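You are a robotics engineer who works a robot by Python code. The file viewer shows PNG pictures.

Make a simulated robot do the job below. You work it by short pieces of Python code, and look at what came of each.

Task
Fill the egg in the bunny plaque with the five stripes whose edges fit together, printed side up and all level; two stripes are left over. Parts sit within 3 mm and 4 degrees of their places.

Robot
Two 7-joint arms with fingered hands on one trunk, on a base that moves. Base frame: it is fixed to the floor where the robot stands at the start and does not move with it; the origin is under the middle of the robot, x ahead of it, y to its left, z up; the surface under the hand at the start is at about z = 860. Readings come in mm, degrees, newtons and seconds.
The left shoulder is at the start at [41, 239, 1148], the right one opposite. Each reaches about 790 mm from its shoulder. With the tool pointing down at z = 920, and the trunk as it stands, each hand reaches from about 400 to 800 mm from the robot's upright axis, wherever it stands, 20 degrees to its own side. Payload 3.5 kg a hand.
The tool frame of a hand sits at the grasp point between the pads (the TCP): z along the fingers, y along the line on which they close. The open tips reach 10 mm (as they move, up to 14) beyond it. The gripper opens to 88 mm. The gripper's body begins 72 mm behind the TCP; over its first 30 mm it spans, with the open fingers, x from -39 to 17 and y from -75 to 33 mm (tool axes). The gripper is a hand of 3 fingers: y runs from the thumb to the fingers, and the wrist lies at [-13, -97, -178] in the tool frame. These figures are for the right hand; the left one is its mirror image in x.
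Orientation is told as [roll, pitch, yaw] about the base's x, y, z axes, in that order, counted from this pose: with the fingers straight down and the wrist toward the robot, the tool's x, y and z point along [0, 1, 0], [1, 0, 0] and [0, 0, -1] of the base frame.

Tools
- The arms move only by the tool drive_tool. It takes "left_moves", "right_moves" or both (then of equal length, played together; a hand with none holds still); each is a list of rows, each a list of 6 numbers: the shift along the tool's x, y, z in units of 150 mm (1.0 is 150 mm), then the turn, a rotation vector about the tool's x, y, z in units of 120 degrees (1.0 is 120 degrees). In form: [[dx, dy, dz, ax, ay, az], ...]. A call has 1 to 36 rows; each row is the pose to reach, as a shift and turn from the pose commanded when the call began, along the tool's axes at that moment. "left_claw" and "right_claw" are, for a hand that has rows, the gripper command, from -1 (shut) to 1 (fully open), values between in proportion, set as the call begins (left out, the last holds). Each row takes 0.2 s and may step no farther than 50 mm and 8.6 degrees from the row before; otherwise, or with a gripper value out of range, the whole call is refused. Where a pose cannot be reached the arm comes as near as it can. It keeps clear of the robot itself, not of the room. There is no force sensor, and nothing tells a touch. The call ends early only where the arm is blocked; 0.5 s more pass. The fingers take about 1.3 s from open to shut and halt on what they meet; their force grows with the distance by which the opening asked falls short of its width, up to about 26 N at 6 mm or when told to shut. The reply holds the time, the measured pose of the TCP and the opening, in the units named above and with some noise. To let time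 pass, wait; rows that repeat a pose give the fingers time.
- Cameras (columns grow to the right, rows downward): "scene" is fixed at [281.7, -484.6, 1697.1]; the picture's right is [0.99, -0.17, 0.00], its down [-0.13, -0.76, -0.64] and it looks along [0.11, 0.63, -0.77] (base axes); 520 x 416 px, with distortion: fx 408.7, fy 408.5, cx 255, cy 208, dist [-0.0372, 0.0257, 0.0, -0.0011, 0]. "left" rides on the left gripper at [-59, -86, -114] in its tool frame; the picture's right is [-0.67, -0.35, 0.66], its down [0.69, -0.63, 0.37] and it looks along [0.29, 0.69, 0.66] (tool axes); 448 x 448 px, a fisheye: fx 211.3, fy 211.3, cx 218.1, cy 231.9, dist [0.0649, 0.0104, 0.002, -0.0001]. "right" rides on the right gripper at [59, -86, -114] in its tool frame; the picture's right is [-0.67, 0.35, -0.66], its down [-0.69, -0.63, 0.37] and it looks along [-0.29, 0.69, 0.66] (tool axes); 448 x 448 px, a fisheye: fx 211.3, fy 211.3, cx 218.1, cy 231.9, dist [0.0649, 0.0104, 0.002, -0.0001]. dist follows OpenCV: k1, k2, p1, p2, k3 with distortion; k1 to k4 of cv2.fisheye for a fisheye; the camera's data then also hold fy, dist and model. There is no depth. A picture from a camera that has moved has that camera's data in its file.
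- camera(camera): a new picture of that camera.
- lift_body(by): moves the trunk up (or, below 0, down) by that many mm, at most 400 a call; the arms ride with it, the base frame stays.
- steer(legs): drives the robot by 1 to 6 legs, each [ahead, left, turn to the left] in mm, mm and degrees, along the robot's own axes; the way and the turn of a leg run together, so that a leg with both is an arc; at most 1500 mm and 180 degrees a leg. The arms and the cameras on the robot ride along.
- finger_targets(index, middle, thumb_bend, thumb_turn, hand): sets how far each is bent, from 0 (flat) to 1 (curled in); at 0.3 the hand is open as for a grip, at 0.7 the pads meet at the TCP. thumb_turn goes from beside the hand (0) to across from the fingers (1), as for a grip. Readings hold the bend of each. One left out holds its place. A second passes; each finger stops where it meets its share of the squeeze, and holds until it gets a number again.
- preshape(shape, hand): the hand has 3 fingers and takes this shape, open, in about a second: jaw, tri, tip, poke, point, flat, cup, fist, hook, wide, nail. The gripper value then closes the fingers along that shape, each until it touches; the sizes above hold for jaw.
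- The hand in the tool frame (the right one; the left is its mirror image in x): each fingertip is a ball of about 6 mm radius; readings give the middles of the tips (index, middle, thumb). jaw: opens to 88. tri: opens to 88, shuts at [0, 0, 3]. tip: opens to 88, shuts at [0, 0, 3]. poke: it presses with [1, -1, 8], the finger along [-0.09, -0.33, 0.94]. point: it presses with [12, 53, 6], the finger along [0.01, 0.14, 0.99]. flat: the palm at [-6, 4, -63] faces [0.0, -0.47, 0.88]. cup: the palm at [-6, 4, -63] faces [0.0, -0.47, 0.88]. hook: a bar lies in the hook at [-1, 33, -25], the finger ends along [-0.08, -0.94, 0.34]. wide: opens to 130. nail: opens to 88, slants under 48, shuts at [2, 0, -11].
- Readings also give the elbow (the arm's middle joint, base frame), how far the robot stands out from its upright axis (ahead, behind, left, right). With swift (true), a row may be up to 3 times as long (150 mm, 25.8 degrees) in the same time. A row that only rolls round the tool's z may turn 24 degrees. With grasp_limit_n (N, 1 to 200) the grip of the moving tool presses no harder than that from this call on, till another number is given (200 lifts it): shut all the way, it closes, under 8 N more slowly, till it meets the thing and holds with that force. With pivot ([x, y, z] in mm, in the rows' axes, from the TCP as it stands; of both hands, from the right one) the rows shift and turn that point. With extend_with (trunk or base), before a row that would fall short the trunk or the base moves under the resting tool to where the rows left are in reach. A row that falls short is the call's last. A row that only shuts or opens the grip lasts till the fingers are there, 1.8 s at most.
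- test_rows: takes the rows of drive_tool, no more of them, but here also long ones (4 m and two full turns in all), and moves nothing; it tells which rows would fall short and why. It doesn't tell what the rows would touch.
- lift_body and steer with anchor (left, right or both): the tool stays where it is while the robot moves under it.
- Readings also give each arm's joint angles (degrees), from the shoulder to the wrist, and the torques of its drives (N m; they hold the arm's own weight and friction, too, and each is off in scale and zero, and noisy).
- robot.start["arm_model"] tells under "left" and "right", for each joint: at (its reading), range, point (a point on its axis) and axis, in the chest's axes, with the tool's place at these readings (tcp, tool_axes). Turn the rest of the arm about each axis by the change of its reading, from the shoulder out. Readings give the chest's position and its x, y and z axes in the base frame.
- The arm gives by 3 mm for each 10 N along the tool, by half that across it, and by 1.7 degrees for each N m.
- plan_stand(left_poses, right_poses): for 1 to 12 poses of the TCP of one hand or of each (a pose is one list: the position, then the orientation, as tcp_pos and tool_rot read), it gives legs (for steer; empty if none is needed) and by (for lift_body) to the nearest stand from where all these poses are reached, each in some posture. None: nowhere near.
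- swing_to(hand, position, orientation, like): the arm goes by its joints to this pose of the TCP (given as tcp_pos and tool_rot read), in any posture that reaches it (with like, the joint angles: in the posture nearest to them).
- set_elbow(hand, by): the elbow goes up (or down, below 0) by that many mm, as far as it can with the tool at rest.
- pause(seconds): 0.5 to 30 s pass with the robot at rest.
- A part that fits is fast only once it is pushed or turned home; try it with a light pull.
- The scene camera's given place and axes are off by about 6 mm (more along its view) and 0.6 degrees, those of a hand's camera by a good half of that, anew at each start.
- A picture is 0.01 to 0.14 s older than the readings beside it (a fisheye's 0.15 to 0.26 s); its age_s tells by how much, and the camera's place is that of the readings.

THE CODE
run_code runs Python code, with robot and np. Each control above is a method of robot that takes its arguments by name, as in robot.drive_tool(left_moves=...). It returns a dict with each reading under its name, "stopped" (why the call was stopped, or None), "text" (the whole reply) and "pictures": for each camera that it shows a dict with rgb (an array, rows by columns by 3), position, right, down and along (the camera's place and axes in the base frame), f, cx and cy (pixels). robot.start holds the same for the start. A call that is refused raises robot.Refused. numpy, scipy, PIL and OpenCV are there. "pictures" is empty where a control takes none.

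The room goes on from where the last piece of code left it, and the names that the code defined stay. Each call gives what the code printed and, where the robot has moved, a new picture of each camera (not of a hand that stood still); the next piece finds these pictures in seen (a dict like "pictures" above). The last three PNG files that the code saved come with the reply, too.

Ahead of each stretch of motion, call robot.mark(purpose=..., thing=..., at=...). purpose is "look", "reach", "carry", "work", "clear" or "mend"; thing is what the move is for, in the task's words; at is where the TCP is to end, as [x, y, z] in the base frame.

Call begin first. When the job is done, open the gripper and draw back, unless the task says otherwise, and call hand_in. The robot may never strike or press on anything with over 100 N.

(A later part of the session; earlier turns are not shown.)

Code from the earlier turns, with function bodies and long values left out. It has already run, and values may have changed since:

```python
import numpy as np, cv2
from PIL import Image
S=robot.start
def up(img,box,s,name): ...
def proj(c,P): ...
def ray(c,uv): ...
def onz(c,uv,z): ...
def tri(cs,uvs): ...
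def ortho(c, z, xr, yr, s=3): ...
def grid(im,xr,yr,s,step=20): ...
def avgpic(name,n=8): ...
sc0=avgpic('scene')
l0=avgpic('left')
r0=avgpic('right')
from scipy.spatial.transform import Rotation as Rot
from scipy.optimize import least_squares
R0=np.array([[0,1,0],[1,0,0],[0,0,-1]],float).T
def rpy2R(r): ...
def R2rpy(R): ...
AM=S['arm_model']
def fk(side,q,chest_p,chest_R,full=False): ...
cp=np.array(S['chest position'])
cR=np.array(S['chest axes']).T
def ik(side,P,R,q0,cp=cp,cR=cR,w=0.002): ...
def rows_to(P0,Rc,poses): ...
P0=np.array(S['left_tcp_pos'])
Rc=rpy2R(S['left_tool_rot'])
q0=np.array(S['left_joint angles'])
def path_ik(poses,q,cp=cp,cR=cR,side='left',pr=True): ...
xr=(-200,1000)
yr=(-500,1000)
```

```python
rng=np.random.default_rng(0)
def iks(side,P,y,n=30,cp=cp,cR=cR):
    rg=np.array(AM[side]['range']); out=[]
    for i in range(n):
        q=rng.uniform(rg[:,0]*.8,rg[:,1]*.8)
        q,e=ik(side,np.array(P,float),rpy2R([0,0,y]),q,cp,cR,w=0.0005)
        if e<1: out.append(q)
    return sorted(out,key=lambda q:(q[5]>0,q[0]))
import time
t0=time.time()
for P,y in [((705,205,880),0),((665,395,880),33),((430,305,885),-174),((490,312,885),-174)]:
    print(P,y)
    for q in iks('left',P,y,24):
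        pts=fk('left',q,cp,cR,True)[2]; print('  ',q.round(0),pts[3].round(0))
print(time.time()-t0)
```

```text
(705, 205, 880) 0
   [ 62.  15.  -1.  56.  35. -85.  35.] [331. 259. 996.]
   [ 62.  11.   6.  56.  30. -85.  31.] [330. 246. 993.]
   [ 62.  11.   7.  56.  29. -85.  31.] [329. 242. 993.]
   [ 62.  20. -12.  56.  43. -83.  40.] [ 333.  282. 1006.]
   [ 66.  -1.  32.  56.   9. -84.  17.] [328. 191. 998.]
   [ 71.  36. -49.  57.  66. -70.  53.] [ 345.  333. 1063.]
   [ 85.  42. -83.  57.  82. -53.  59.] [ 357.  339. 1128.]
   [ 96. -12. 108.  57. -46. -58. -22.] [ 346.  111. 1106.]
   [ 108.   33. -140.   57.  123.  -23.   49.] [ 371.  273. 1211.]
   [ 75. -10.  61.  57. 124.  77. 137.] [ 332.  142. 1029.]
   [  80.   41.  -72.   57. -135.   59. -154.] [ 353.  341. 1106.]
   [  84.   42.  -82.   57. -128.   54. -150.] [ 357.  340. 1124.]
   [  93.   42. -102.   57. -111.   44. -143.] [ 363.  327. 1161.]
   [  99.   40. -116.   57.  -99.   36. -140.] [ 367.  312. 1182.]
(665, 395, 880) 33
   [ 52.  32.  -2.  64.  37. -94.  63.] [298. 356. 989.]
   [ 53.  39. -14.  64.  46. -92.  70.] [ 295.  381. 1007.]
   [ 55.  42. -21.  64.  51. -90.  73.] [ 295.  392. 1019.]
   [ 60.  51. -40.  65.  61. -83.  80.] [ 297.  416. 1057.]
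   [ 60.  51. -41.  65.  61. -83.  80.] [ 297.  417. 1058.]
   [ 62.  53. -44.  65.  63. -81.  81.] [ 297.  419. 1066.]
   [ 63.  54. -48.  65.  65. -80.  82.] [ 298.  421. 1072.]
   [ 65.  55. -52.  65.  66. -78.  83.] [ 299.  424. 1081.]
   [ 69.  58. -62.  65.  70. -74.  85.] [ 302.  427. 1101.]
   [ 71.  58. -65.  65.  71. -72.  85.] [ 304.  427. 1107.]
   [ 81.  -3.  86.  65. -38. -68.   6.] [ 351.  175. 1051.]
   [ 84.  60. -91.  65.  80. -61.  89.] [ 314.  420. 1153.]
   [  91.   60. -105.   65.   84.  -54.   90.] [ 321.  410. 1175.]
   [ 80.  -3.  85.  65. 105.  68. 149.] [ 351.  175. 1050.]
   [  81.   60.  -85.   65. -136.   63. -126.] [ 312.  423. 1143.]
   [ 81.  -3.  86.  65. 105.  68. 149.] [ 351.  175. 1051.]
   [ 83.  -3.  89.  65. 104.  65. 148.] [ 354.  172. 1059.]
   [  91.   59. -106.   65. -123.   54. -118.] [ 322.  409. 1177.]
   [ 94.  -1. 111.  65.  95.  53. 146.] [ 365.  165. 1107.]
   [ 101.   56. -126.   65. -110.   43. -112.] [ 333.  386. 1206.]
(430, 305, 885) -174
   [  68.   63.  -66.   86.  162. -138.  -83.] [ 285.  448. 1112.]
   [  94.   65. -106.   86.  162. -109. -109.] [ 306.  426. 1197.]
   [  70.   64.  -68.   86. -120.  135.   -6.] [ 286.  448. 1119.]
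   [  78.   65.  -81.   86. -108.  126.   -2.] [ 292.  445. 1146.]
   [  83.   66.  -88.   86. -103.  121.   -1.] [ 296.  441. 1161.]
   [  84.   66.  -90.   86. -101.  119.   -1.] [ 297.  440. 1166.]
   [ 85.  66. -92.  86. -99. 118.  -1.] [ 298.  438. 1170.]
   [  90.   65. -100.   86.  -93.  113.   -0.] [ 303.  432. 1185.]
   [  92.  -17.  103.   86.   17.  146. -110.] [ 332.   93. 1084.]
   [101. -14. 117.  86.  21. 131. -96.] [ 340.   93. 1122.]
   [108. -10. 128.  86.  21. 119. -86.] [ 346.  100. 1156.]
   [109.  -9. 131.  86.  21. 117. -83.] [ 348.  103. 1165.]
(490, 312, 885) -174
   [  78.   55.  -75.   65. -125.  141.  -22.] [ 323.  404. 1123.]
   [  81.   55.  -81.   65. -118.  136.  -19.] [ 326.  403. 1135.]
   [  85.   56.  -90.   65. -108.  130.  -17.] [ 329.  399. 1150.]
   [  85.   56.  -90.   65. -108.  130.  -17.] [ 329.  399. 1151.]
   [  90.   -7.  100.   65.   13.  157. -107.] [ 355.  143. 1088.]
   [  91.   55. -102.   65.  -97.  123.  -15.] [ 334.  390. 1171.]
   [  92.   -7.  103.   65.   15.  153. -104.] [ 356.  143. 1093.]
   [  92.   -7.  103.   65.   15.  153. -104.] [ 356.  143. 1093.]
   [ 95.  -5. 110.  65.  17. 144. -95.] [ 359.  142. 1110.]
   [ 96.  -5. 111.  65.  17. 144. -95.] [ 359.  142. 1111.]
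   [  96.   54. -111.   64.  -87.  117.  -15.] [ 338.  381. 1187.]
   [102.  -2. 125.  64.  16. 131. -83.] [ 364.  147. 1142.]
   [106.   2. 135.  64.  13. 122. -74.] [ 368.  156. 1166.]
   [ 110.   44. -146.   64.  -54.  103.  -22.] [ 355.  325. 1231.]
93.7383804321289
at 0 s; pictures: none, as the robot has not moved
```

```python
def rodr(a,t):
    K=np.array([[0,-a[2],a[1]],[a[2],0,-a[0]],[-a[1],a[0],0]]); return np.eye(3)+np.sin(t)*K+(1-np.cos(t))*K@K
mL=AM['left']; AX=np.array(mL['axis']); AX/=np.linalg.norm(AX,axis=1,keepdims=True); PT=np.array(mL['point']); AT=np.array(mL['at']); RG=np.array(mL['range'])
def fkJ(q,cp,cR):
    R=cR.copy(); t=cp.copy(); ps=[]; ax=[]
    for i in range(7):
        ps.append(R@PT[i]+t); ax.append(R@AX[i])
        Ri=rodr(AX[i],np.radians(q[i]-AT[i])); t=t+R@(PT[i]-Ri@PT[i]); R=R@Ri
    P=R@np.array(mL['tcp'])+t; Rt=R@np.array(mL['tool_axes']).T
    ps=np.array(ps); ax=np.array(ax)
    return P,Rt,np.vstack([np.cross(ax,P-ps).T,200*ax.T]),ps
def ik2(P,R,q,cp=cp,cR=cR,q3=None,it=60):
    q=np.array(q,float)
    for i in range(it):
        p,r,J,ps=fkJ(q,cp,cR)
        e=np.r_[P-p,200*Rot.from_matrix(R@r.T).as_rotvec()]
        if q3 is not None:
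            J=np.vstack([J,[0,0,30,0,0,0,0]]); e=np.r_[e,30*np.radians(q3-q[2])]
        dq=np.degrees(J.T@np.linalg.solve(J@J.T+25*np.eye(len(e)),e))
        dq*=min(1,15/np.abs(dq).max()) if np.abs(dq).max()>0 else 1
        q=np.clip(q+dq,RG[:,0]+1,RG[:,1]-1)
        if np.abs(dq).max()<0.01: break
    return q,np.linalg.norm(e[:6])
def show(poses,q,q3=None):
    for P,y in poses:
        q,e=ik2(np.array(P,float),rpy2R([0,0,y]),q,q3=q3); ps=fkJ(q,cp,cR)[3]
        print(np.round(P),round(y),q.round(0),round(e,1),'elbow',ps[3].round(0),'wr',ps[5].round(0))
    return q
qB=np.array([81,60,-85,65,-136,63,-126.])
for q3 in (-50,-80):
    print(q3)
    show([((500,290,1000),20),((610,235,880),20),((450,280,930),12),((355,300,885),6),((545,80,900),50),((545,80,880),100),((450,200,930),150),((400,300,885),186),((665,395,880),33),((570,350,930),110),((490,312,885),186),((570,395,880),13),((705,205,880),0),((560,260,930),90),((430,305,885),186)],qB,q3)
qT,e=ik2(np.array([480,300,1000.]),rpy2R([0,0,20]),qB,q3=-50)
print(qT.round(0),e)
for s in np.linspace(0,1,11):
    q=q0+(qT-q0)*s; p,r,J,ps=fkJ(q,cp,cR); print(p.round(0),r[:,2].round(2),ps[3].round(0),ps[5].round(0))
```

```text
-50
[ 500  290 1000] 20 [  66.   79.  -50.  122. -155.  103. -133.] 0.0 elbow [ 229.  496. 1162.] wr [ 405.  269. 1178.]
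[610 235 880] 20 [  61.   50.  -50.   91. -163.   96. -139.] 48.6 elbow [ 302.  407. 1052.] wr [ 514.  213. 1061.]
[450 280 930] 12 [  52.   82.  -50.  133. -161.   92. -126.] 0.0 elbow [ 197.  512. 1137.] wr [ 353.  272. 1108.]
[355 300 885] 6 [  33.   97.  -50.  143. -163.   75. -112.] 39.6 elbow [ 125.  535. 1171.] wr [ 275.  317. 1058.]
[545  80 900] 50 [  79.   31.  -56.   93. -163.  163. -146.] 239.2 elbow [ 364.  293. 1090.] wr [ 473.   33. 1145.]
[545  80 880] 100 [  82.   21.  -58.   69. -163.  163. -123.] 226.2 elbow [ 368.  240. 1086.] wr [ 534.    7. 1110.]
[450 200 930] 150 [  75.   44.  -58.   91. -163.  163.  -84.] 162.3 elbow [ 342.  361. 1093.] wr [ 513.  132. 1117.]
[400 300 885] 186 [  57.   63.  -50.   95. -137.  149.   -9.] 0.0 elbow [ 262.  461. 1077.] wr [ 498.  297. 1063.]
[665 395 880] 33 [  64.   54.  -50.   65. -159.   79. -142.] 0.0 elbow [ 299.  423. 1077.] wr [ 577.  353. 1058.]
[570 350 930] 110 [  76.   53.  -55.   74. -163.  163. -130.] 191.8 elbow [ 326.  401. 1123.] wr [ 576.  263. 1149.]
[490 312 885] 186 [  67.   50.  -51.   64. -163.  163.  -49.] 39.4 elbow [ 316.  400. 1076.] wr [ 588.  308. 1063.]
[570 395 880] 13 [  51.   75.  -50.   95. -146.   66. -144.] 0.0 elbow [ 214.  500. 1106.] wr [ 473.  386. 1058.]
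[705 205 880] 0 [  71.   36.  -50.   57. -152.   69. -165.] 0.0 elbow [ 345.  334. 1065.] wr [ 608.  218. 1058.]
[560 260 930] 90 [  77.   49.  -56.   88. -163.  163. -134.] 199.6 elbow [ 336.  383. 1116.] wr [ 533.  177. 1152.]
[430 305 885] 186 [  60.   59.  -50.   86. -147.  157.  -21.] 0.0 elbow [ 278.  444. 1074.] wr [ 528.  302. 1063.]
-80
[ 500  290 1000] 20 [  90.   85.  -80.  123. -145.   88. -120.] 0.0 elbow [ 226.  489. 1224.] wr [ 405.  269. 1178.]
[610 235 880] 20 [  79.   57.  -80.   91. -154.   79. -118.] 0.0 elbow [ 320.  411. 1133.] wr [ 515.  214. 1058.]
[450 280 930] 12 [  77.   87.  -80.  134. -156.   80. -113.] 0.0 elbow [ 208.  504. 1195.] wr [ 353.  272. 1108.]
[355 300 885] 6 [  59.   99.  -80.  143. -163.   71. -104.] 50.9 elbow [ 140.  528. 1199.] wr [ 278.  320. 1057.]
[545  80 900] 50 [  89.   31.  -80.   88. -163.  128. -101.] 38.3 elbow [ 373.  279. 1128.] wr [ 472.   14. 1080.]
[545  80 880] 100 [  90.   16.  -80.   55. -163.  150.  -86.] 28.6 elbow [ 372.  202. 1113.] wr [ 549.  -18. 1059.]
[450 200 930] 150 [  88.   48.  -80.   87. -133.  149.  -32.] 0.0 elbow [ 350.  361. 1156.] wr [ 528.  141. 1108.]
[400 300 885] 186 [  76.   69.  -80.   95. -106.  121.    4.] 0.0 elbow [ 277.  460. 1150.] wr [ 498.  297. 1063.]
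[665 395 880] 33 [  78.   60.  -80.   65. -139.   66. -128.] 0.0 elbow [ 309.  425. 1134.] wr [ 577.  353. 1058.]
[570 350 930] 110 [  86.   53.  -80.   68. -163.  141.  -94.] 1.4 elbow [ 339.  383. 1155.] wr [ 591.  255. 1108.]
[490 312 885] 186 [  80.   55.  -80.   65. -119.  137.  -20.] 0.0 elbow [ 325.  403. 1133.] wr [ 588.  309. 1063.]
[570 395 880] 13 [  71.   81.  -80.   96. -138.   53. -130.] 0.0 elbow [ 229.  496. 1163.] wr [ 473.  386. 1058.]
[705 205 880] 0 [  83.   42.  -80.   57. -129.   55. -150.] 0.0 elbow [ 356.  340. 1121.] wr [ 608.  218. 1058.]
[560 260 930] 90 [  88.   49.  -80.   82. -163.  140.  -95.] 13.9 elbow [ 348.  365. 1156.] wr [ 547.  163. 1108.]
[430 305 885] 186 [  78.   65.  -80.   86. -109.  126.   -3.] 0.0 elbow [ 292.  445. 1145.] wr [ 528.  302. 1063.]
[  65.   84.  -50.  126. -152.  100. -131.] 0.0022571985401420936
[ 309.  416. 1087.] [ 0. -0. -1.] [ -21.  535. 1133.] [ 211.  429. 1265.]
[ 387.  432. 1113.] [ 0.36  0.22 -0.91] [   5.  539. 1118.] [ 235.  424. 1247.]
[ 450.  430. 1163.] [ 0.68  0.42 -0.6 ] [  33.  540. 1108.] [ 259.  414. 1232.]
[ 486.  399. 1225.] [ 0.88  0.46 -0.1 ] [  61.  540. 1102.] [ 283.  399. 1219.]
[ 491.  334. 1274.] [0.87 0.25 0.42] [  89.  538. 1101.] [ 305.  382. 1209.]
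[ 471.  249. 1283.] [ 0.65 -0.19  0.73] [ 116.  535. 1105.] [ 324.  362. 1201.]
[ 443.  172. 1240.] [ 0.31 -0.68  0.66] [ 141.  530. 1112.] [ 341.  342. 1194.]
[ 424.  134. 1156.] [ 0.01 -0.98  0.21] [ 163.  525. 1124.] [ 356.  322. 1189.]
[ 428.  151. 1066.] [-0.13 -0.91 -0.39] [ 182.  519. 1138.] [ 367.  304. 1184.]
[ 452.  216. 1007.] [-0.1  -0.53 -0.84] [ 197.  512. 1155.] [ 377.  290. 1181.]
[ 480.  300. 1000.] [-0.  0. -1.] [ 209.  506. 1173.] [ 385.  279. 1178.]
at 0 s; pictures: none, as the robot has not moved
```

```python
def best(P,y,br,cp=cp,cR=cR):
    res=[]
    for q3 in (30,0,-30,-50,-70,-85,-100,-115,-130):
        seeds={'A':[[60,50,q3,80,70,-70,60+y if y<0 else min(160,60+y)],[60,50,q3,80,140,-110,-60]],'B':[[80,55,q3,80,-135,80,-130+.6*y],[80,55,q3,80,-110,120,-30]]}[br]
        for sd in seeds:
            q,e=ik2(np.array(P,float),rpy2R([0,0,y]),sd,cp,cR,q3=q3,it=40)
            if e<0.5 and ((q[5]<0)==(br=='A')):
                res.append((np.minimum(q-RG[:,0],RG[:,1]-q).min(),q3,q)); break
    if not res: return '-'
    m=max(res,key=lambda r:r[0])
    return 'margin %d q3 %s best %s'%(m[0],[r[1] for r in res],m[2].round(0))
t0=time.time()
for P,y in [((610,235,880),20),((355,300,885),6),((370,300,885),6),((355,300,885),186),((610,235,880),200),((545,80,880),-79),((545,80,880),101),((400,300,885),6),((500,330,930),60),((500,330,930),90),((500,330,930),120),((500,330,930),-60),((500,330,930),-90),((500,330,930),-120),((490,312,885),-174),((460,310,885),-174)]:
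    for br in 'AB': print(P,y,br,best(P,y,br))
print(time.time()-t0)
```

```text
(610, 235, 880) 20 A margin 53 q3 [30, 0, -30, -50, -70, -85, -100, -115, -130] best [  51.   38.  -30.   90.   56. -106.   89.]
(610, 235, 880) 20 B margin 27 q3 [-70, -85, -100, -115, -130] best [ 103.   54. -115.   91. -137.   59.  -97.]
(355, 300, 885) 6 A -
(355, 300, 885) 6 B -
(370, 300, 885) 6 A -
(370, 300, 885) 6 B -
(355, 300, 885) 186 A margin 10 q3 [-50, -70, -85, -100, -115, -130] best [  89.   76. -100.  107.  154. -104. -101.]
(355, 300, 885) 186 B margin 36 q3 [-50, -70, -85, -100, -115, -130] best [  67.   74.  -70.  107. -109.  122.   10.]
(610, 235, 880) 200 A -
(610, 235, 880) 200 B -
(545, 80, 880) -79 A margin 54 q3 [30, 0, -30, -50, -70, -85, -100, -115] best [ 64.  41. -50.  82. 110. -76. -15.]
(545, 80, 880) -79 B margin 49 q3 [-30, -50, -70, -85, -100, -115, -130] best [  64.   41.  -50.   82. -113.   76.  122.]
(545, 80, 880) 101 A margin 19 q3 [-85, -100, -115] best [  92.   16.  -85.   55.  135. -144. -146.]
(545, 80, 880) 101 B margin 31 q3 [-85, -100, -115, -130] best [ 106.   14. -115.   54. -112.  117.  -63.]
(400, 300, 885) 6 A margin 6 q3 [30, 0, -30, -50, -70, -85, -100, -115, -130] best [   9.   42.   -0.  138.   67. -117.   75.]
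(400, 300, 885) 6 B -
(500, 330, 930) 60 A margin 16 q3 [30, -30, -50, -70, -85, -100, -115, -130] best [ 119.   67. -130.  113.   94.  -83.  156.]
(500, 330, 930) 60 B margin 21 q3 [-85, -100, -115, -130] best [ 108.   72. -115.  113. -143.   94.  -80.]
(500, 330, 930) 90 A margin 11 q3 [30, -70, -85] best [  77.   65.  -70.  102.  124. -147. -160.]
(500, 330, 930) 90 B margin 31 q3 [-85, -100, -115, -130] best [ 109.   64. -115.  101. -131.  107.  -67.]
(500, 330, 930) 120 A margin 23 q3 [-85, -100, -115, -130] best [  98.   60. -100.   87.  140. -130. -149.]
(500, 330, 930) 120 B margin 31 q3 [-85, -100, -115, -130] best [ 107.   58. -115.   87. -119.  117.  -57.]
(500, 330, 930) -60 A margin 48 q3 [0, -30, -50, -70, -85, -100, -115] best [  33.   53.   -0.   95.  116. -108.   -5.]
(500, 330, 930) -60 B margin 48 q3 [0, -30, -50, -70, -85, -100, -115, -130] best [ 41.  76. -30.  96. -97.  75. 118.]
(500, 330, 930) -90 A margin 26 q3 [0, -30, -50, -70, -85] best [  43.   47.   -0.   80.  137. -137.  -17.]
(500, 330, 930) -90 B margin 62 q3 [0, -30, -50, -70, -85, -100, -115, -130] best [ 59.  75. -50.  81. -85.  91.  76.]
(500, 330, 930) -120 A margin 6 q3 [-30, -50] best [  57.   57.  -30.   68.  157. -139.  -45.]
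(500, 330, 930) -120 B margin 58 q3 [-30, -50, -70, -85, -100, -115, -130] best [ 83.  70. -85.  69. -77. 106.  36.]
(490, 312, 885) -174 A -
(490, 312, 885) -174 B margin 40 q3 [-70, -85, -100, -115, -130] best [  90.   55. -100.   65.  -98.  123.  -15.]
(460, 310, 885) -174 A margin 1 q3 [-70, -85] best [  82.   61.  -85.   76.  162. -128.  -98.]
(460, 310, 885) -174 B margin 46 q3 [-70, -85, -100, -115, -130] best [  90.   61. -100.   76.  -95.  118.   -7.]
25.868592500686646
at 0 s; pictures: none, as the robot has not moved
```

```python
poses=[[610,235,880,0,0,20],[350,300,885,0,0,6],[350,300,920,0,0,6],[545,80,880,0,0,101],[400,300,885,0,0,-174],[665,395,880,0,0,33],[490,312,885,0,0,-174],[490,312,930,0,0,-174],[570,395,880,0,0,13],[705,205,880,0,0,0]]
r=robot.plan_stand(left_poses=poses); print(r['text'])
for dz,dp in ((60,0),(100,0)):
    cp2=cp+[-8,0,dz]; cR2=Rot.from_euler('y',-dz/30,degrees=True).as_matrix()@cR
    for P,y in [((350,300,885),6),((350,300,920),6),((705,205,880),0),((545,80,880),101),((490,312,885),-174),((500,330,930),90)]:
        for br in 'AB': print(dz,P,y,br,best(P,y,br,cp2,cR2))
```

```text
legs: [[0.0, -75.0, 0.0], [0.0, 0.0, -15.0]]
by: -200.0
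60 (350, 300, 885) 6 A margin 5 q3 [0, -30, -50, -70, -85, -100, -115, -130] best [  -7.   30.   -0.  139.   50. -104.   58.]
60 (350, 300, 885) 6 B -
60 (350, 300, 920) 6 A margin 1 q3 [0] best [  -4.   39.   -0.  143.   59. -110.   70.]
60 (350, 300, 920) 6 B -
60 (705, 205, 880) 0 A margin 42 q3 [30, 0, -30, -50, -70, -85, -100, -115, -130] best [ 79.  34. -85.  44.  82. -45.  52.]
60 (705, 205, 880) 0 B margin 27 q3 [-50, -70, -85, -100, -115, -130] best [  89.   32. -115.   44.  -94.   32. -145.]
60 (545, 80, 880) 101 A margin 16 q3 [-50, -70, -85, -100, -115] best [  79.    7.  -70.   41.  111. -144. -155.]
60 (545, 80, 880) 101 B margin 29 q3 [-85, -100, -115, -130] best [  95.    6. -115.   41. -115.  114.  -66.]
60 (490, 312, 885) -174 A margin 10 q3 [-50, -70, -85, -100] best [  69.   46.  -70.   54.  153. -139. -100.]
60 (490, 312, 885) -174 B margin 44 q3 [-70, -85, -100, -115, -130] best [  82.   47. -100.   54.  -98.  119.  -18.]
60 (500, 330, 930) 90 A margin 9 q3 [30, -70] best [  45.  -14.   30.   95.  -17. -129.  102.]
60 (500, 330, 930) 90 B margin 31 q3 [-85, -100, -115, -130] best [  99.   58. -115.   96. -132.  101.  -62.]
100 (350, 300, 885) 6 A margin 10 q3 [0, -30, -50, -70, -85, -100, -115, -130] best [-12.  22.  -0. 133.  41. -94.  46.]
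100 (350, 300, 885) 6 B -
100 (350, 300, 920) 6 A margin 6 q3 [0, -30, -50, -70, -85, -100, -115, -130] best [  -9.   28.   -0.  138.   48. -103.   56.]
100 (350, 300, 920) 6 B -
100 (705, 205, 880) 0 A margin 31 q3 [30, 0, -30, -50, -70, -85, -100, -115, -130] best [ 74.  27. -85.  33.  83. -40.  45.]
100 (705, 205, 880) 0 B margin 20 q3 [-50, -70, -85, -100, -115, -130] best [  82.   26. -115.   33.  -87.   29. -152.]
100 (545, 80, 880) 101 A margin 3 q3 [30, -50, -70, -85] best [  76.    0.  -70.   28.   98. -131. -169.]
100 (545, 80, 880) 101 B margin 23 q3 [-85, -100, -115, -130] best [  84.    1. -100.   28. -137.  119.  -73.]
100 (490, 312, 885) -174 A margin 17 q3 [-50, -70, -85, -100] best [  66.   41.  -70.   46.  146. -134. -108.]
100 (490, 312, 885) -174 B margin 44 q3 [-50, -70, -85, -100, -115, -130] best [  77.   42. -100.   46.  -98.  117.  -20.]
100 (500, 330, 930) 90 A margin 8 q3 [30] best [  40.  -15.   30.   91.  -20. -122.  102.]
100 (500, 330, 930) 90 B margin 30 q3 [-85, -100, -115, -130] best [  92.   54. -115.   92. -133.   97.  -59.]
at 0 s; pictures: scene
```

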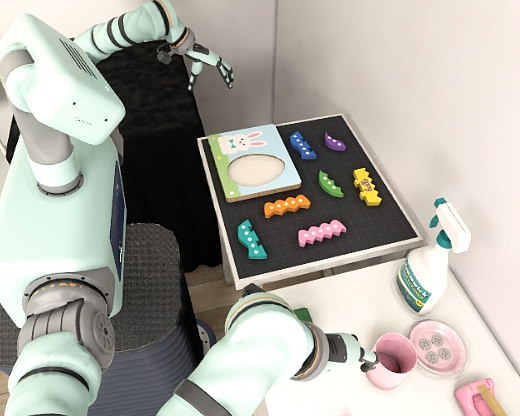

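```python
from scipy.spatial.transform import Slerp
LOG=[]; PICS={}
def rd(r): 
    return np.array(r['left_tcp_pos']),rpy2R(r['left_tool_rot'])
def brief(r):
    print('t',r['t'],'stop',r['stopped'],'tcp',r['left_tcp_pos'],r['left_tool_rot'],'open',r['left_opening'],'tips',r['left_fingertips'],'q',r['left_joint angles'],'chest',r['chest position'])
def plan(way,v=35,w=7.5,start=None):
    # way: list of (P, rpy); smooth rows through the waypoints
    Pc,Rc=start or (CMD['P'],CMD['R'])
    poses=[]; Pa,Ra=Pc,Rc
    for it in way:
        P=np.array(it[0],float); R=rpy2R(it[1]) if np.ndim(it[1])==1 else it[1]
        vv=it[2] if len(it)>2 else v
        rv=Rot.from_matrix(R@Ra.T).as_rotvec()
        n=max(1,int(np.ceil(max(np.linalg.norm(P-Pa)/vv,np.degrees(np.linalg.norm(rv))/w)-1e-6)))
        for i in range(1,n+1):
            poses.append((Pa+(P-Pa)*i/n,Rot.from_rotvec(rv*i/n).as_matrix()@Ra))
        Pa,Ra=P,R
    return poses
def go(way,claw=None,v=35,w=7.5,test=False,**kw):
    poses=plan(way,v,w); rows=rows_to(CMD['P'],CMD['R'],poses)
    if test:
        print(len(rows),robot.test_rows(left_moves=rows)['text']); return
    if claw is not None: kw['left_claw']=claw
    r=robot.drive_tool(left_moves=rows,**kw); LOG.append(r)
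    CMD['P'],CMD['R']=poses[-1]
    brief(r)
    print('  cmd',CMD['P'].round(1),R2rpy(CMD['R']).round(1),'rows',len(rows))
    if r['stopped']: print(r['text'])
    return r
def claw_of(w): return w/44-1
robot.mark(purpose='reach',thing='green stripe',at=[605,232,880])
r=robot.lift_body(by=100,anchor='left'); print(r['text'])
P,R=rd(r); CMD={'P':P,'R':R}
rc=robot.camera(camera='left'); print(rc.keys(), rc['text'])
go([((430,345,1000),[0,0,8])],test=True)
```

```text
t: 2.1
left_tcp_pos: [308.8, 415.9, 1084.4]
left_tool_rot: [-0.1, 0.1, -0.1]
left_opening: 87.5
left_shape: jaw
left_bend: [0.3, 0.3, 0.3, 0.97]
left_fingertips: [[-4.8, 49.2, 1.5], [8.7, 49.6, 3.5], [0.5, -50.4, 0.5]]
left_joint angles: [-29.5, 72.0, 40.9, 136.2, 96.0, -86.3, 52.5]
left_joint torques: [1.68, 9.16, 5.14, 1.49, -0.03, 0.08, 0.07]
left_elbow: [-46.7, 527.8, 1187.5]
right_tcp_pos: [411.6, -317.7, 1210.0]
right_tool_rot: [-0.1, -0.2, -0.1]
right_opening: 87.4
right_shape: jaw
right_bend: [0.3, 0.3, 0.3, 0.97]
right_fingertips: [[5.2, 48.1, 1.8], [-9.9, 50.1, 3.5], [0.5, -49.7, 1.4]]
right_joint angles: [-1.2, 132.2, 11.9, 122.5, -91.5, 51.3, -146.3]
right_joint torques: [6.46, 7.77, 3.07, -3.27, -0.21, -0.16, -0.14]
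right_elbow: [64.5, -460.5, 1451.8]
trunk travel left (down, up): [-325.0, 130.0]
robot x, y, heading: [2.8, -1.4, 0.0]
stands out: [475.0, 230.0, 598.0, 537.0]
chest position: [-14.6, 2.1, 1248.5]
chest axes: [[0.9989, 0.0, -0.0477], [0.0, 1.0, -0.0004], [0.0477, 0.0004, 0.9989]]
dict_keys(['stopped', 'text', 'taken', 'pictures']) taken
5 every row is in reach
left fingertips at the last pose, as now bent (base frame): [[479.0, 347.0, 1001.0], [478.0, 361.0, 1000.0], [380.0, 339.0, 1001.0]]
at 2 s; pictures: scene, right
```

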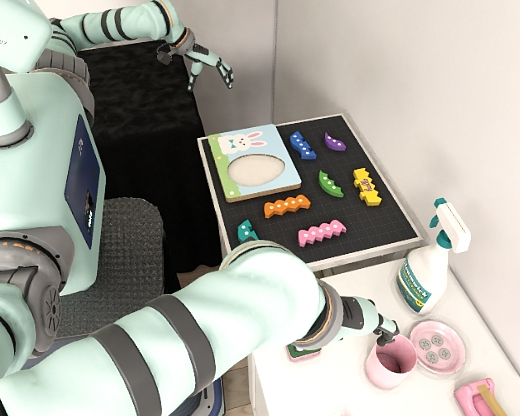

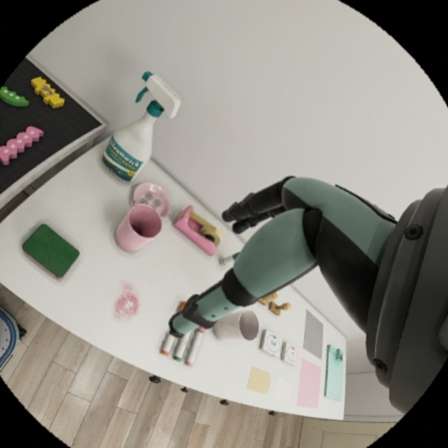

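```python
cp=np.array(r['chest position']); cR=np.array(r['chest axes']).T
PICS['r1']=avgpic('right',6)
r=go([((440,350,985),[0,0,8])],claw=claw_of(60))
PICS['l1']=avgpic('left',8); PICS['l1']['rd']=r
def save(c,name,s=2.5,box=(0,0,448,448)): up(np.clip(c['rgb'],0,255).astype(np.uint8),box,s,name)
save(PICS['l1'],'a.png')
xr=(270,790); yr=(0,540)
Image.fromarray(grid(ortho(PICS['l1'],878,xr,yr,2.2),xr,yr,2.2,50)).save('b.png')
```

```text
t 4.3 stop None tcp [441.9, 351.1, 987.3] [-0.1, -0.1, 8.1] open 61.1 tips [[-5.0, 35.3, 3.9], [8.8, 36.0, 3.1], [0.6, -36.8, 3.2]] q [15.9, 67.3, -17.1, 120.5, 67.0, -86.7, 75.2] chest [-14.5, 0.5, 1249.9]
  cmd [440. 350. 985.] [0. 0. 8.] rows 6
at 4 s; pictures: scene, left, a.png, b.png
```

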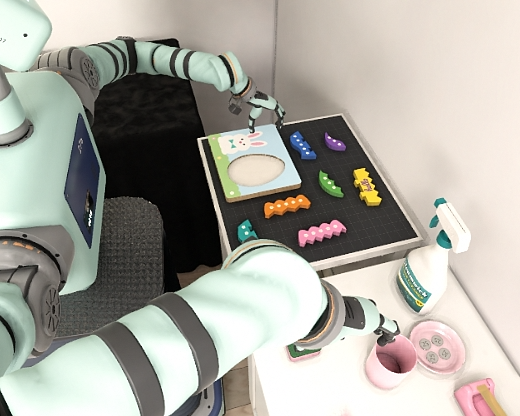

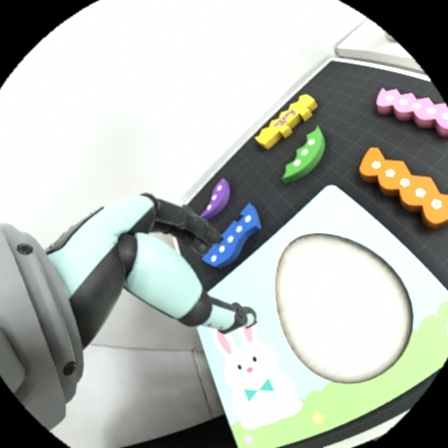

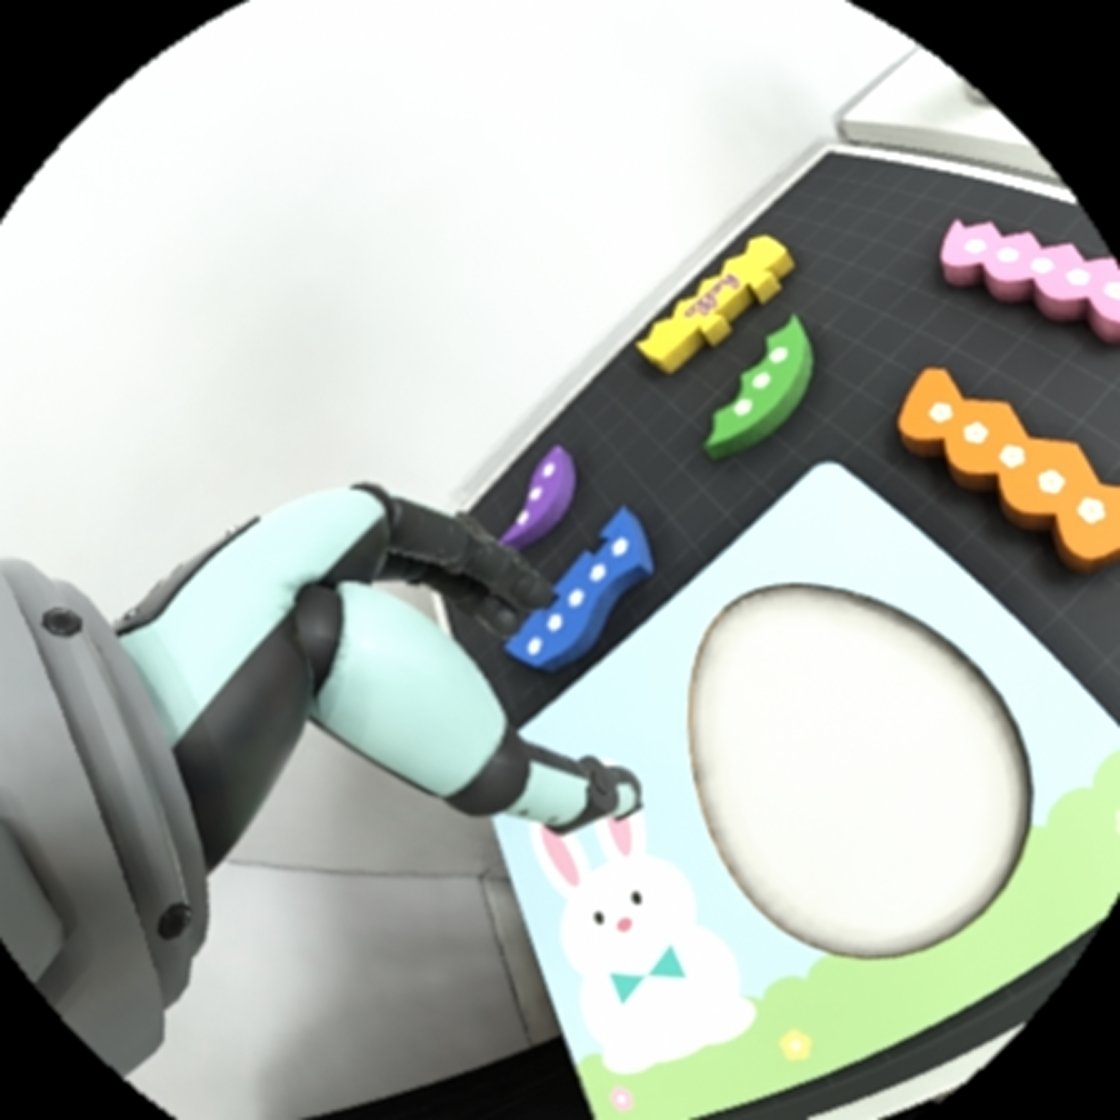

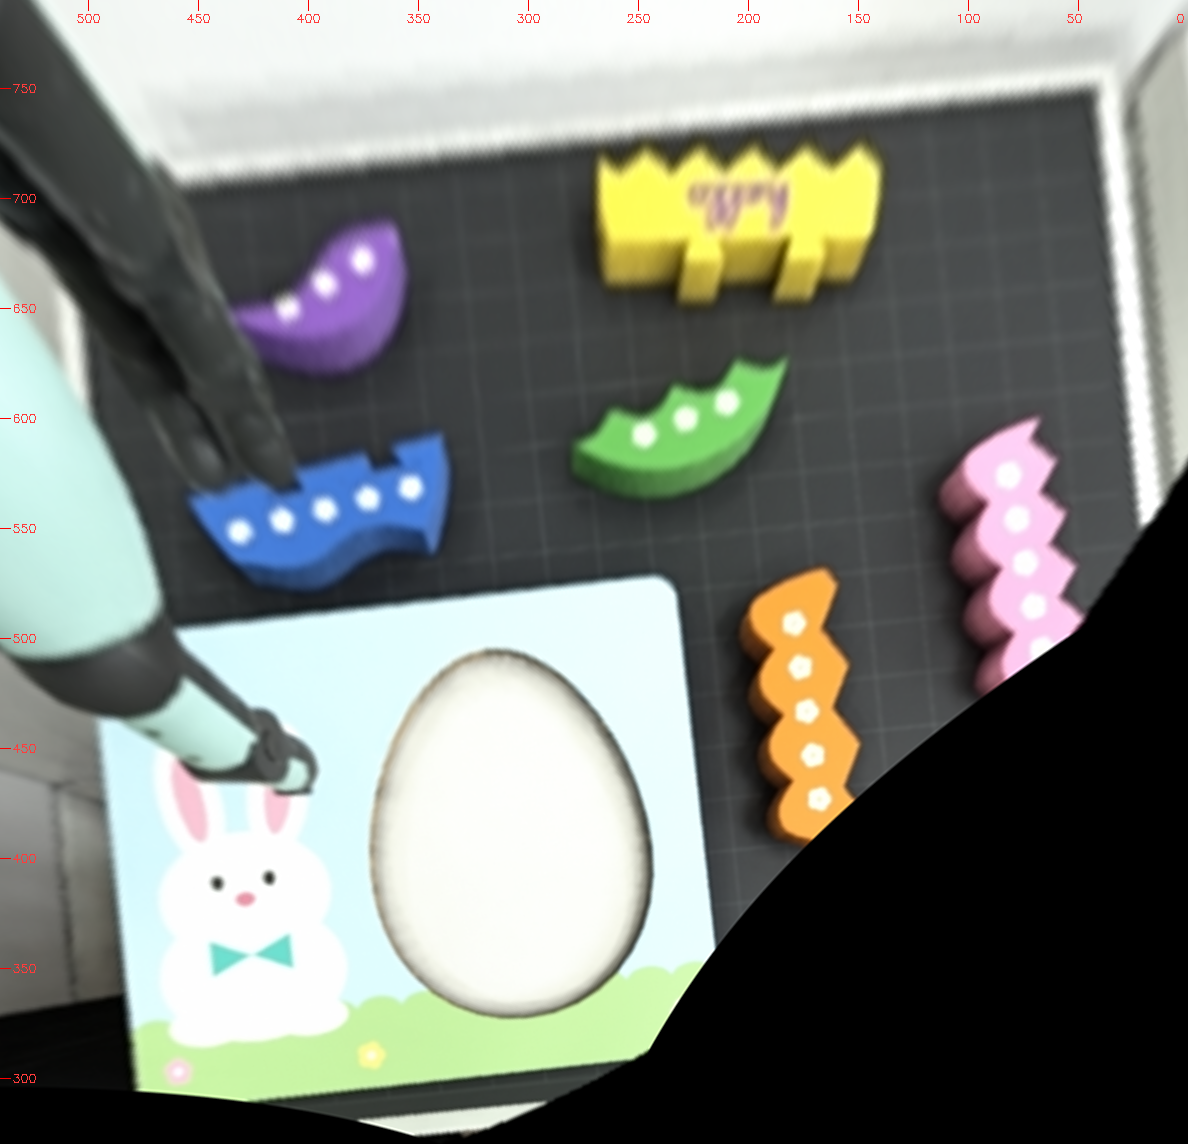

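```python
CMD['P']=CMD['P']+np.array([1.3,0.9,2.1])
r=go([((580,250,925),[0,0,20])],claw=claw_of(46))
PICS['l2']=avgpic('left',8); PICS['l2']['rd']=r
PICS['s2']=avgpic('scene',6); PICS['s2']['rd']=r
save(PICS['l2'],'a.png')
xr=(420,790); yr=(0,400)
Image.fromarray(grid(ortho(PICS['l2'],878,xr,yr,3),xr,yr,3,50)).save('b.png')
```

```text
t 6.1 stop None tcp [579.1, 249.6, 925.0] [0.3, 0.0, 19.9] open 46.2 tips [[-5.1, 28.9, 3.0], [9.4, 29.8, 3.3], [0.4, -30.2, 3.2]] q [41.8, 37.0, -34.9, 85.7, 48.7, -93.2, 85.4] chest [-14.4, -0.0, 1249.9]
  cmd [580. 250. 925.] [ 0.  0. 20.] rows 6
at 6 s; pictures: scene, left, a.png, b.png
```

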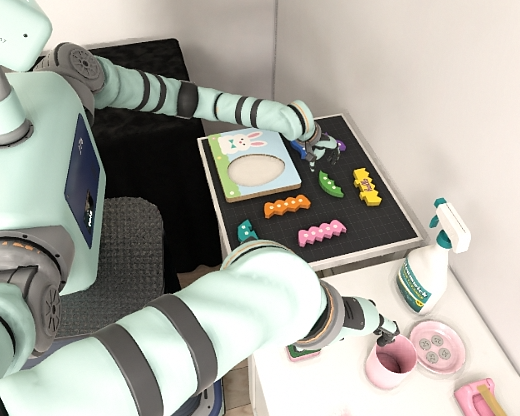

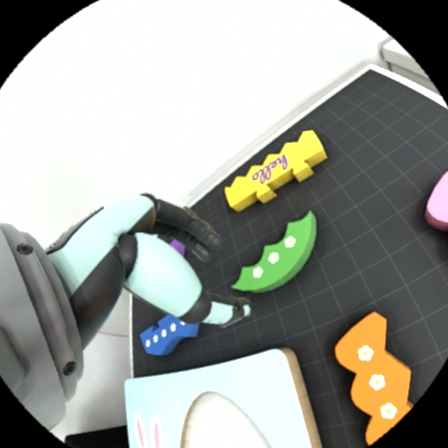

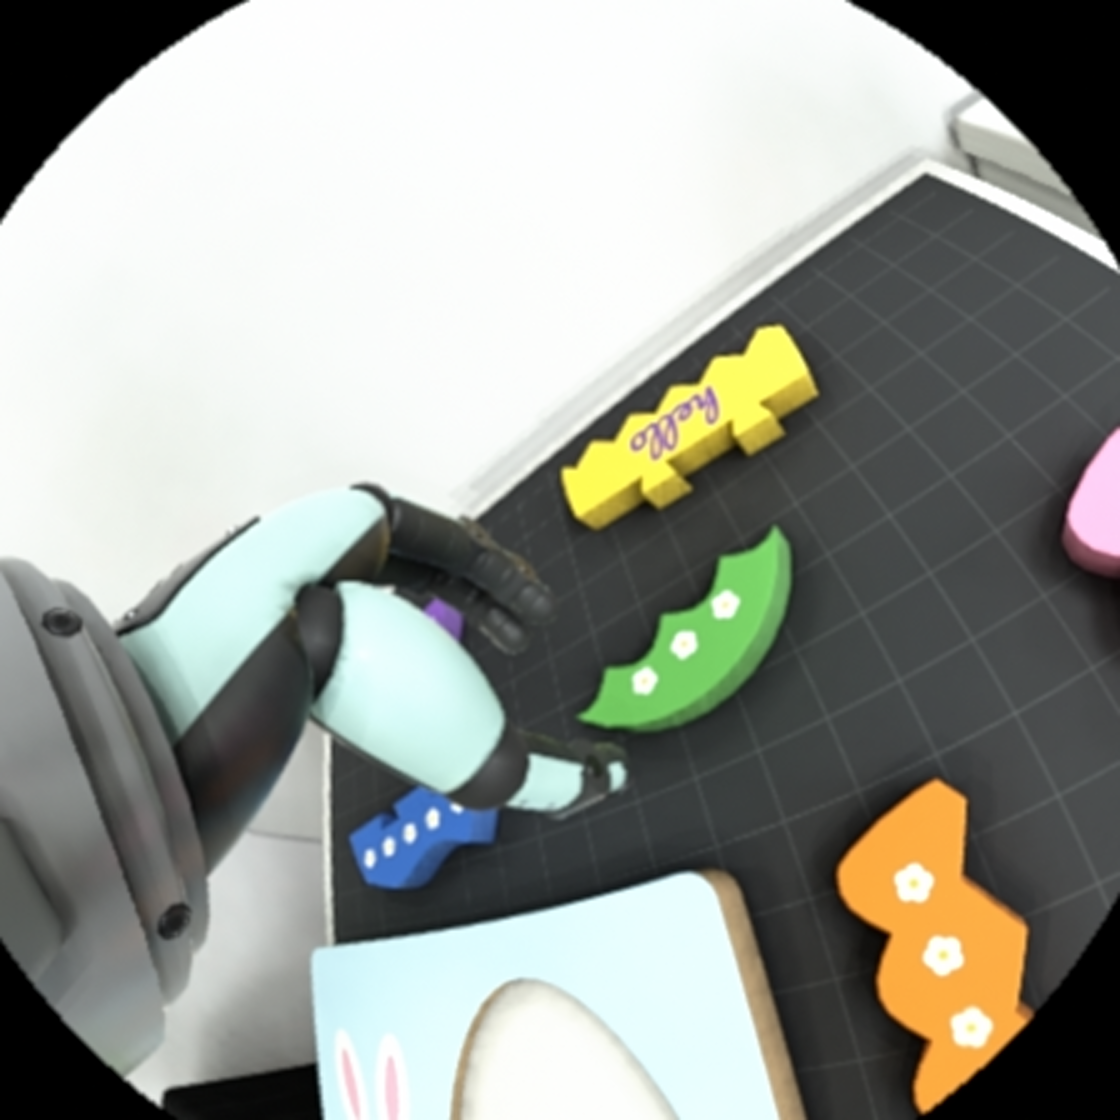

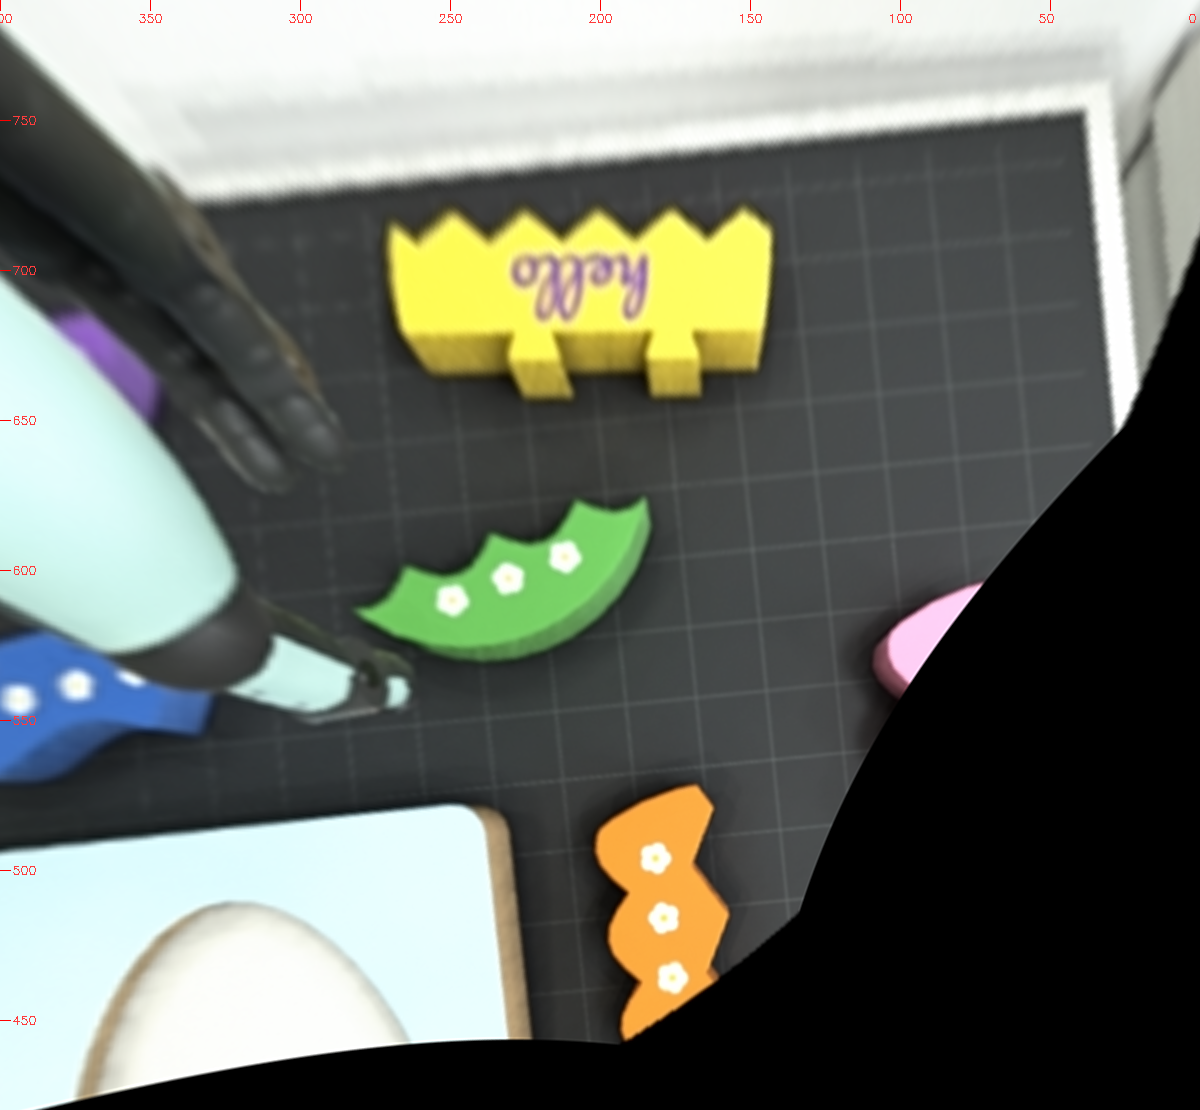

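```python
from scipy import ndimage as ndi
PICS['l0']=l0; PICS['s0']=sc0; PICS['r0']=r0
def px2w(cr,s=2.2,xr=(270,790),yr=(0,540)): return np.array([xr[1]-cr[1]/s,yr[1]-cr[0]/s])
D0={'blue':[(239,531),(282,521),(324,510),(367,498),(411,488)],'purple':[(287,307),(324,284),(363,260)],'green':[(644,434),(686,419),(727,402)],
'orange':[(793,623),(799,667),(806,711),(812,755),(818,799)],'pink':[(1008,475),(1016,519),(1024,563),(1032,606),(1041,649)],'teal':[(932,975),(974,965),(1018,954),(1061,943),(1104,932)]}
FEAT={}
for k,v in D0.items():
    for i,p in enumerate(v): FEAT[(k,i)]=np.r_[px2w(p),878.]
for k,p in {'eyeL':(222,879),'eyeR':(273,874),'nose':(250,894),'fY':(374,1049),'fP':(183,1066),'fW':(688,1002)}.items(): FEAT[('pl',k)]=np.r_[px2w(p),881.]
def patch(c,P,h=8,s=4,R=np.eye(3)):
    g=np.arange(-h,h+1e-6,1/s); X,Y=np.meshgrid(g,g,indexing='ij')
    W=P+X[...,None]*R[:,0]+Y[...,None]*R[:,1]
    uv=proj(c,W).astype(np.float32)
    H,Wd=c['rgb'].shape[:2]
    ok=uv[...,0].min()>1 and uv[...,1].min()>1 and uv[...,0].max()<Wd-2 and uv[...,1].max()<H-2
    return cv2.remap(c['rgb'].astype(np.float32),uv[...,0],uv[...,1],cv2.INTER_CUBIC),X,Y,ok
def chan(key,im):
    k,i=key
    if k=='pl':
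        if i in('eyeL','eyeR','nose'): return -im[...,1]
        if i=='fY': return im[...,0]
        return im[...,0]+im[...,2]
    return {'blue':im[...,0]+im[...,1],'purple':im[...,1],'green':im[...,0]+im[...,2],'orange':im[...,2]+im[...,1],'pink':im[...,1],'teal':im[...,0]}[k]
def detect(c,key,P,R=np.eye(3),it=4):
    P=np.array(P,float); P_=P.copy()
    rad={'eyeL':5,'eyeR':5,'nose':6.5,'fY':9.5,'fP':9,'fW':9.5}.get(key[1],7.5)
    for j in range(it):
        im,X,Y,ok=patch(c,P,rad,4,R)
        if not ok: return None
        f=chan(key,im); rr=np.hypot(X,Y)
        bg=np.median(f[(rr>rad-1.2)&(rr<rad)]); pk=np.percentile(f[rr<rad*.7],92)
        if pk-bg<12: return None
        w=np.clip((f-bg-.3*(pk-bg))/(.35*(pk-bg)),0,1)*(rr<rad)
        lab,n=ndi.label(w>0)
        if n==0: return None
        sz=ndi.sum(w*np.exp(-rr**2/30),lab,range(1,n+1)); m=lab==(1+np.argmax(sz))
        core=ndi.binary_fill_holes((w>.99)&m); w=np.where(core,1,w*m)
        P=P+R[:,0]*(w*X).sum()/w.sum()+R[:,1]*(w*Y).sum()/w.sum()
    if np.linalg.norm(P-P_)>7: return None
    return proj(c,P),P,w.sum()/16
def corr(c,d):
    c=dict(c); R=np.array([c['right'],c['down'],c['along']]).T
    U,_,Vt=np.linalg.svd(R); R=U@Vt
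    c['position']=c['position']+R@d[:3]; R=R@Rot.from_rotvec(np.radians(d[3:6])).as_matrix()
    c['right'],c['down'],c['along']=R.T; return c
# rough scene fix from hand-picked points
man=[((252,187),('pl','nose')),((209,440),('pl','fW')),((146,264),('pl','fY')),((118,167),('pl','fP')),((408,513),('orange',4)),((553,477),('orange',0)),((581,652),('pink',4)),((726,607),('pink',0)),((525,157),('blue',0)),((587,240),('blue',4)),((266,610),('teal',0))]
def f(d):
    c=corr(sc0,d); return np.r_[np.concatenate([proj(c,FEAT[k])-((np.array(a)+.5)/5-.5+(190,105)) for a,k in man])/.5,d[:3]/8,d[3:]/.6]
dS=least_squares(f,np.zeros(6)).x; print(dS.round(2))
CAL={'l':np.zeros(6),'s':dS,'r':np.zeros(6)}; VIEW={}
def cam(n): return corr(corr(PICS[n],VIEW.get(n,np.zeros(6))),CAL[n[0]])
def detect_all(n,keys,show=None):
    c=cam(n); out={}; tiles=[]
    for k in keys:
        d=detect(c,k,FEAT[k])
        if d is not None:
            out[k]=d[0]; im=np.clip(patch(c,d[1],9,3)[0],0,255).astype(np.uint8).copy(); cv2.drawMarker(im,(27,27),(255,0,0),0,6); cv2.putText(im,k[0][:2]+str(k[1]),(0,9),0,.35,(0,0,0),1); tiles.append(im)
    return out,tiles
def sheet(rowsT,name,per=21):
    lines=[]
    for t in rowsT:
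        for i in range(0,max(1,len(t)),per):
            tt=t[i:i+per]; tt=tt+[np.zeros((55,55,3),np.uint8)]*(per-len(tt)); lines.append(np.hstack(tt))
        lines.append(np.full((6,55*per,3),255,np.uint8))
    Image.fromarray(np.vstack(lines)).save(name)
OBS={}; T=[]
for n in ['s0','l0','l1','l2']:
    OBS[n],t=detect_all(n,list(FEAT)); T.append(t)
sheet(T,'a.png')
```

```text
[-2.34  8.32  1.75 -0.05 -0.38 -0.62]
at 6 s; pictures: a.png
```

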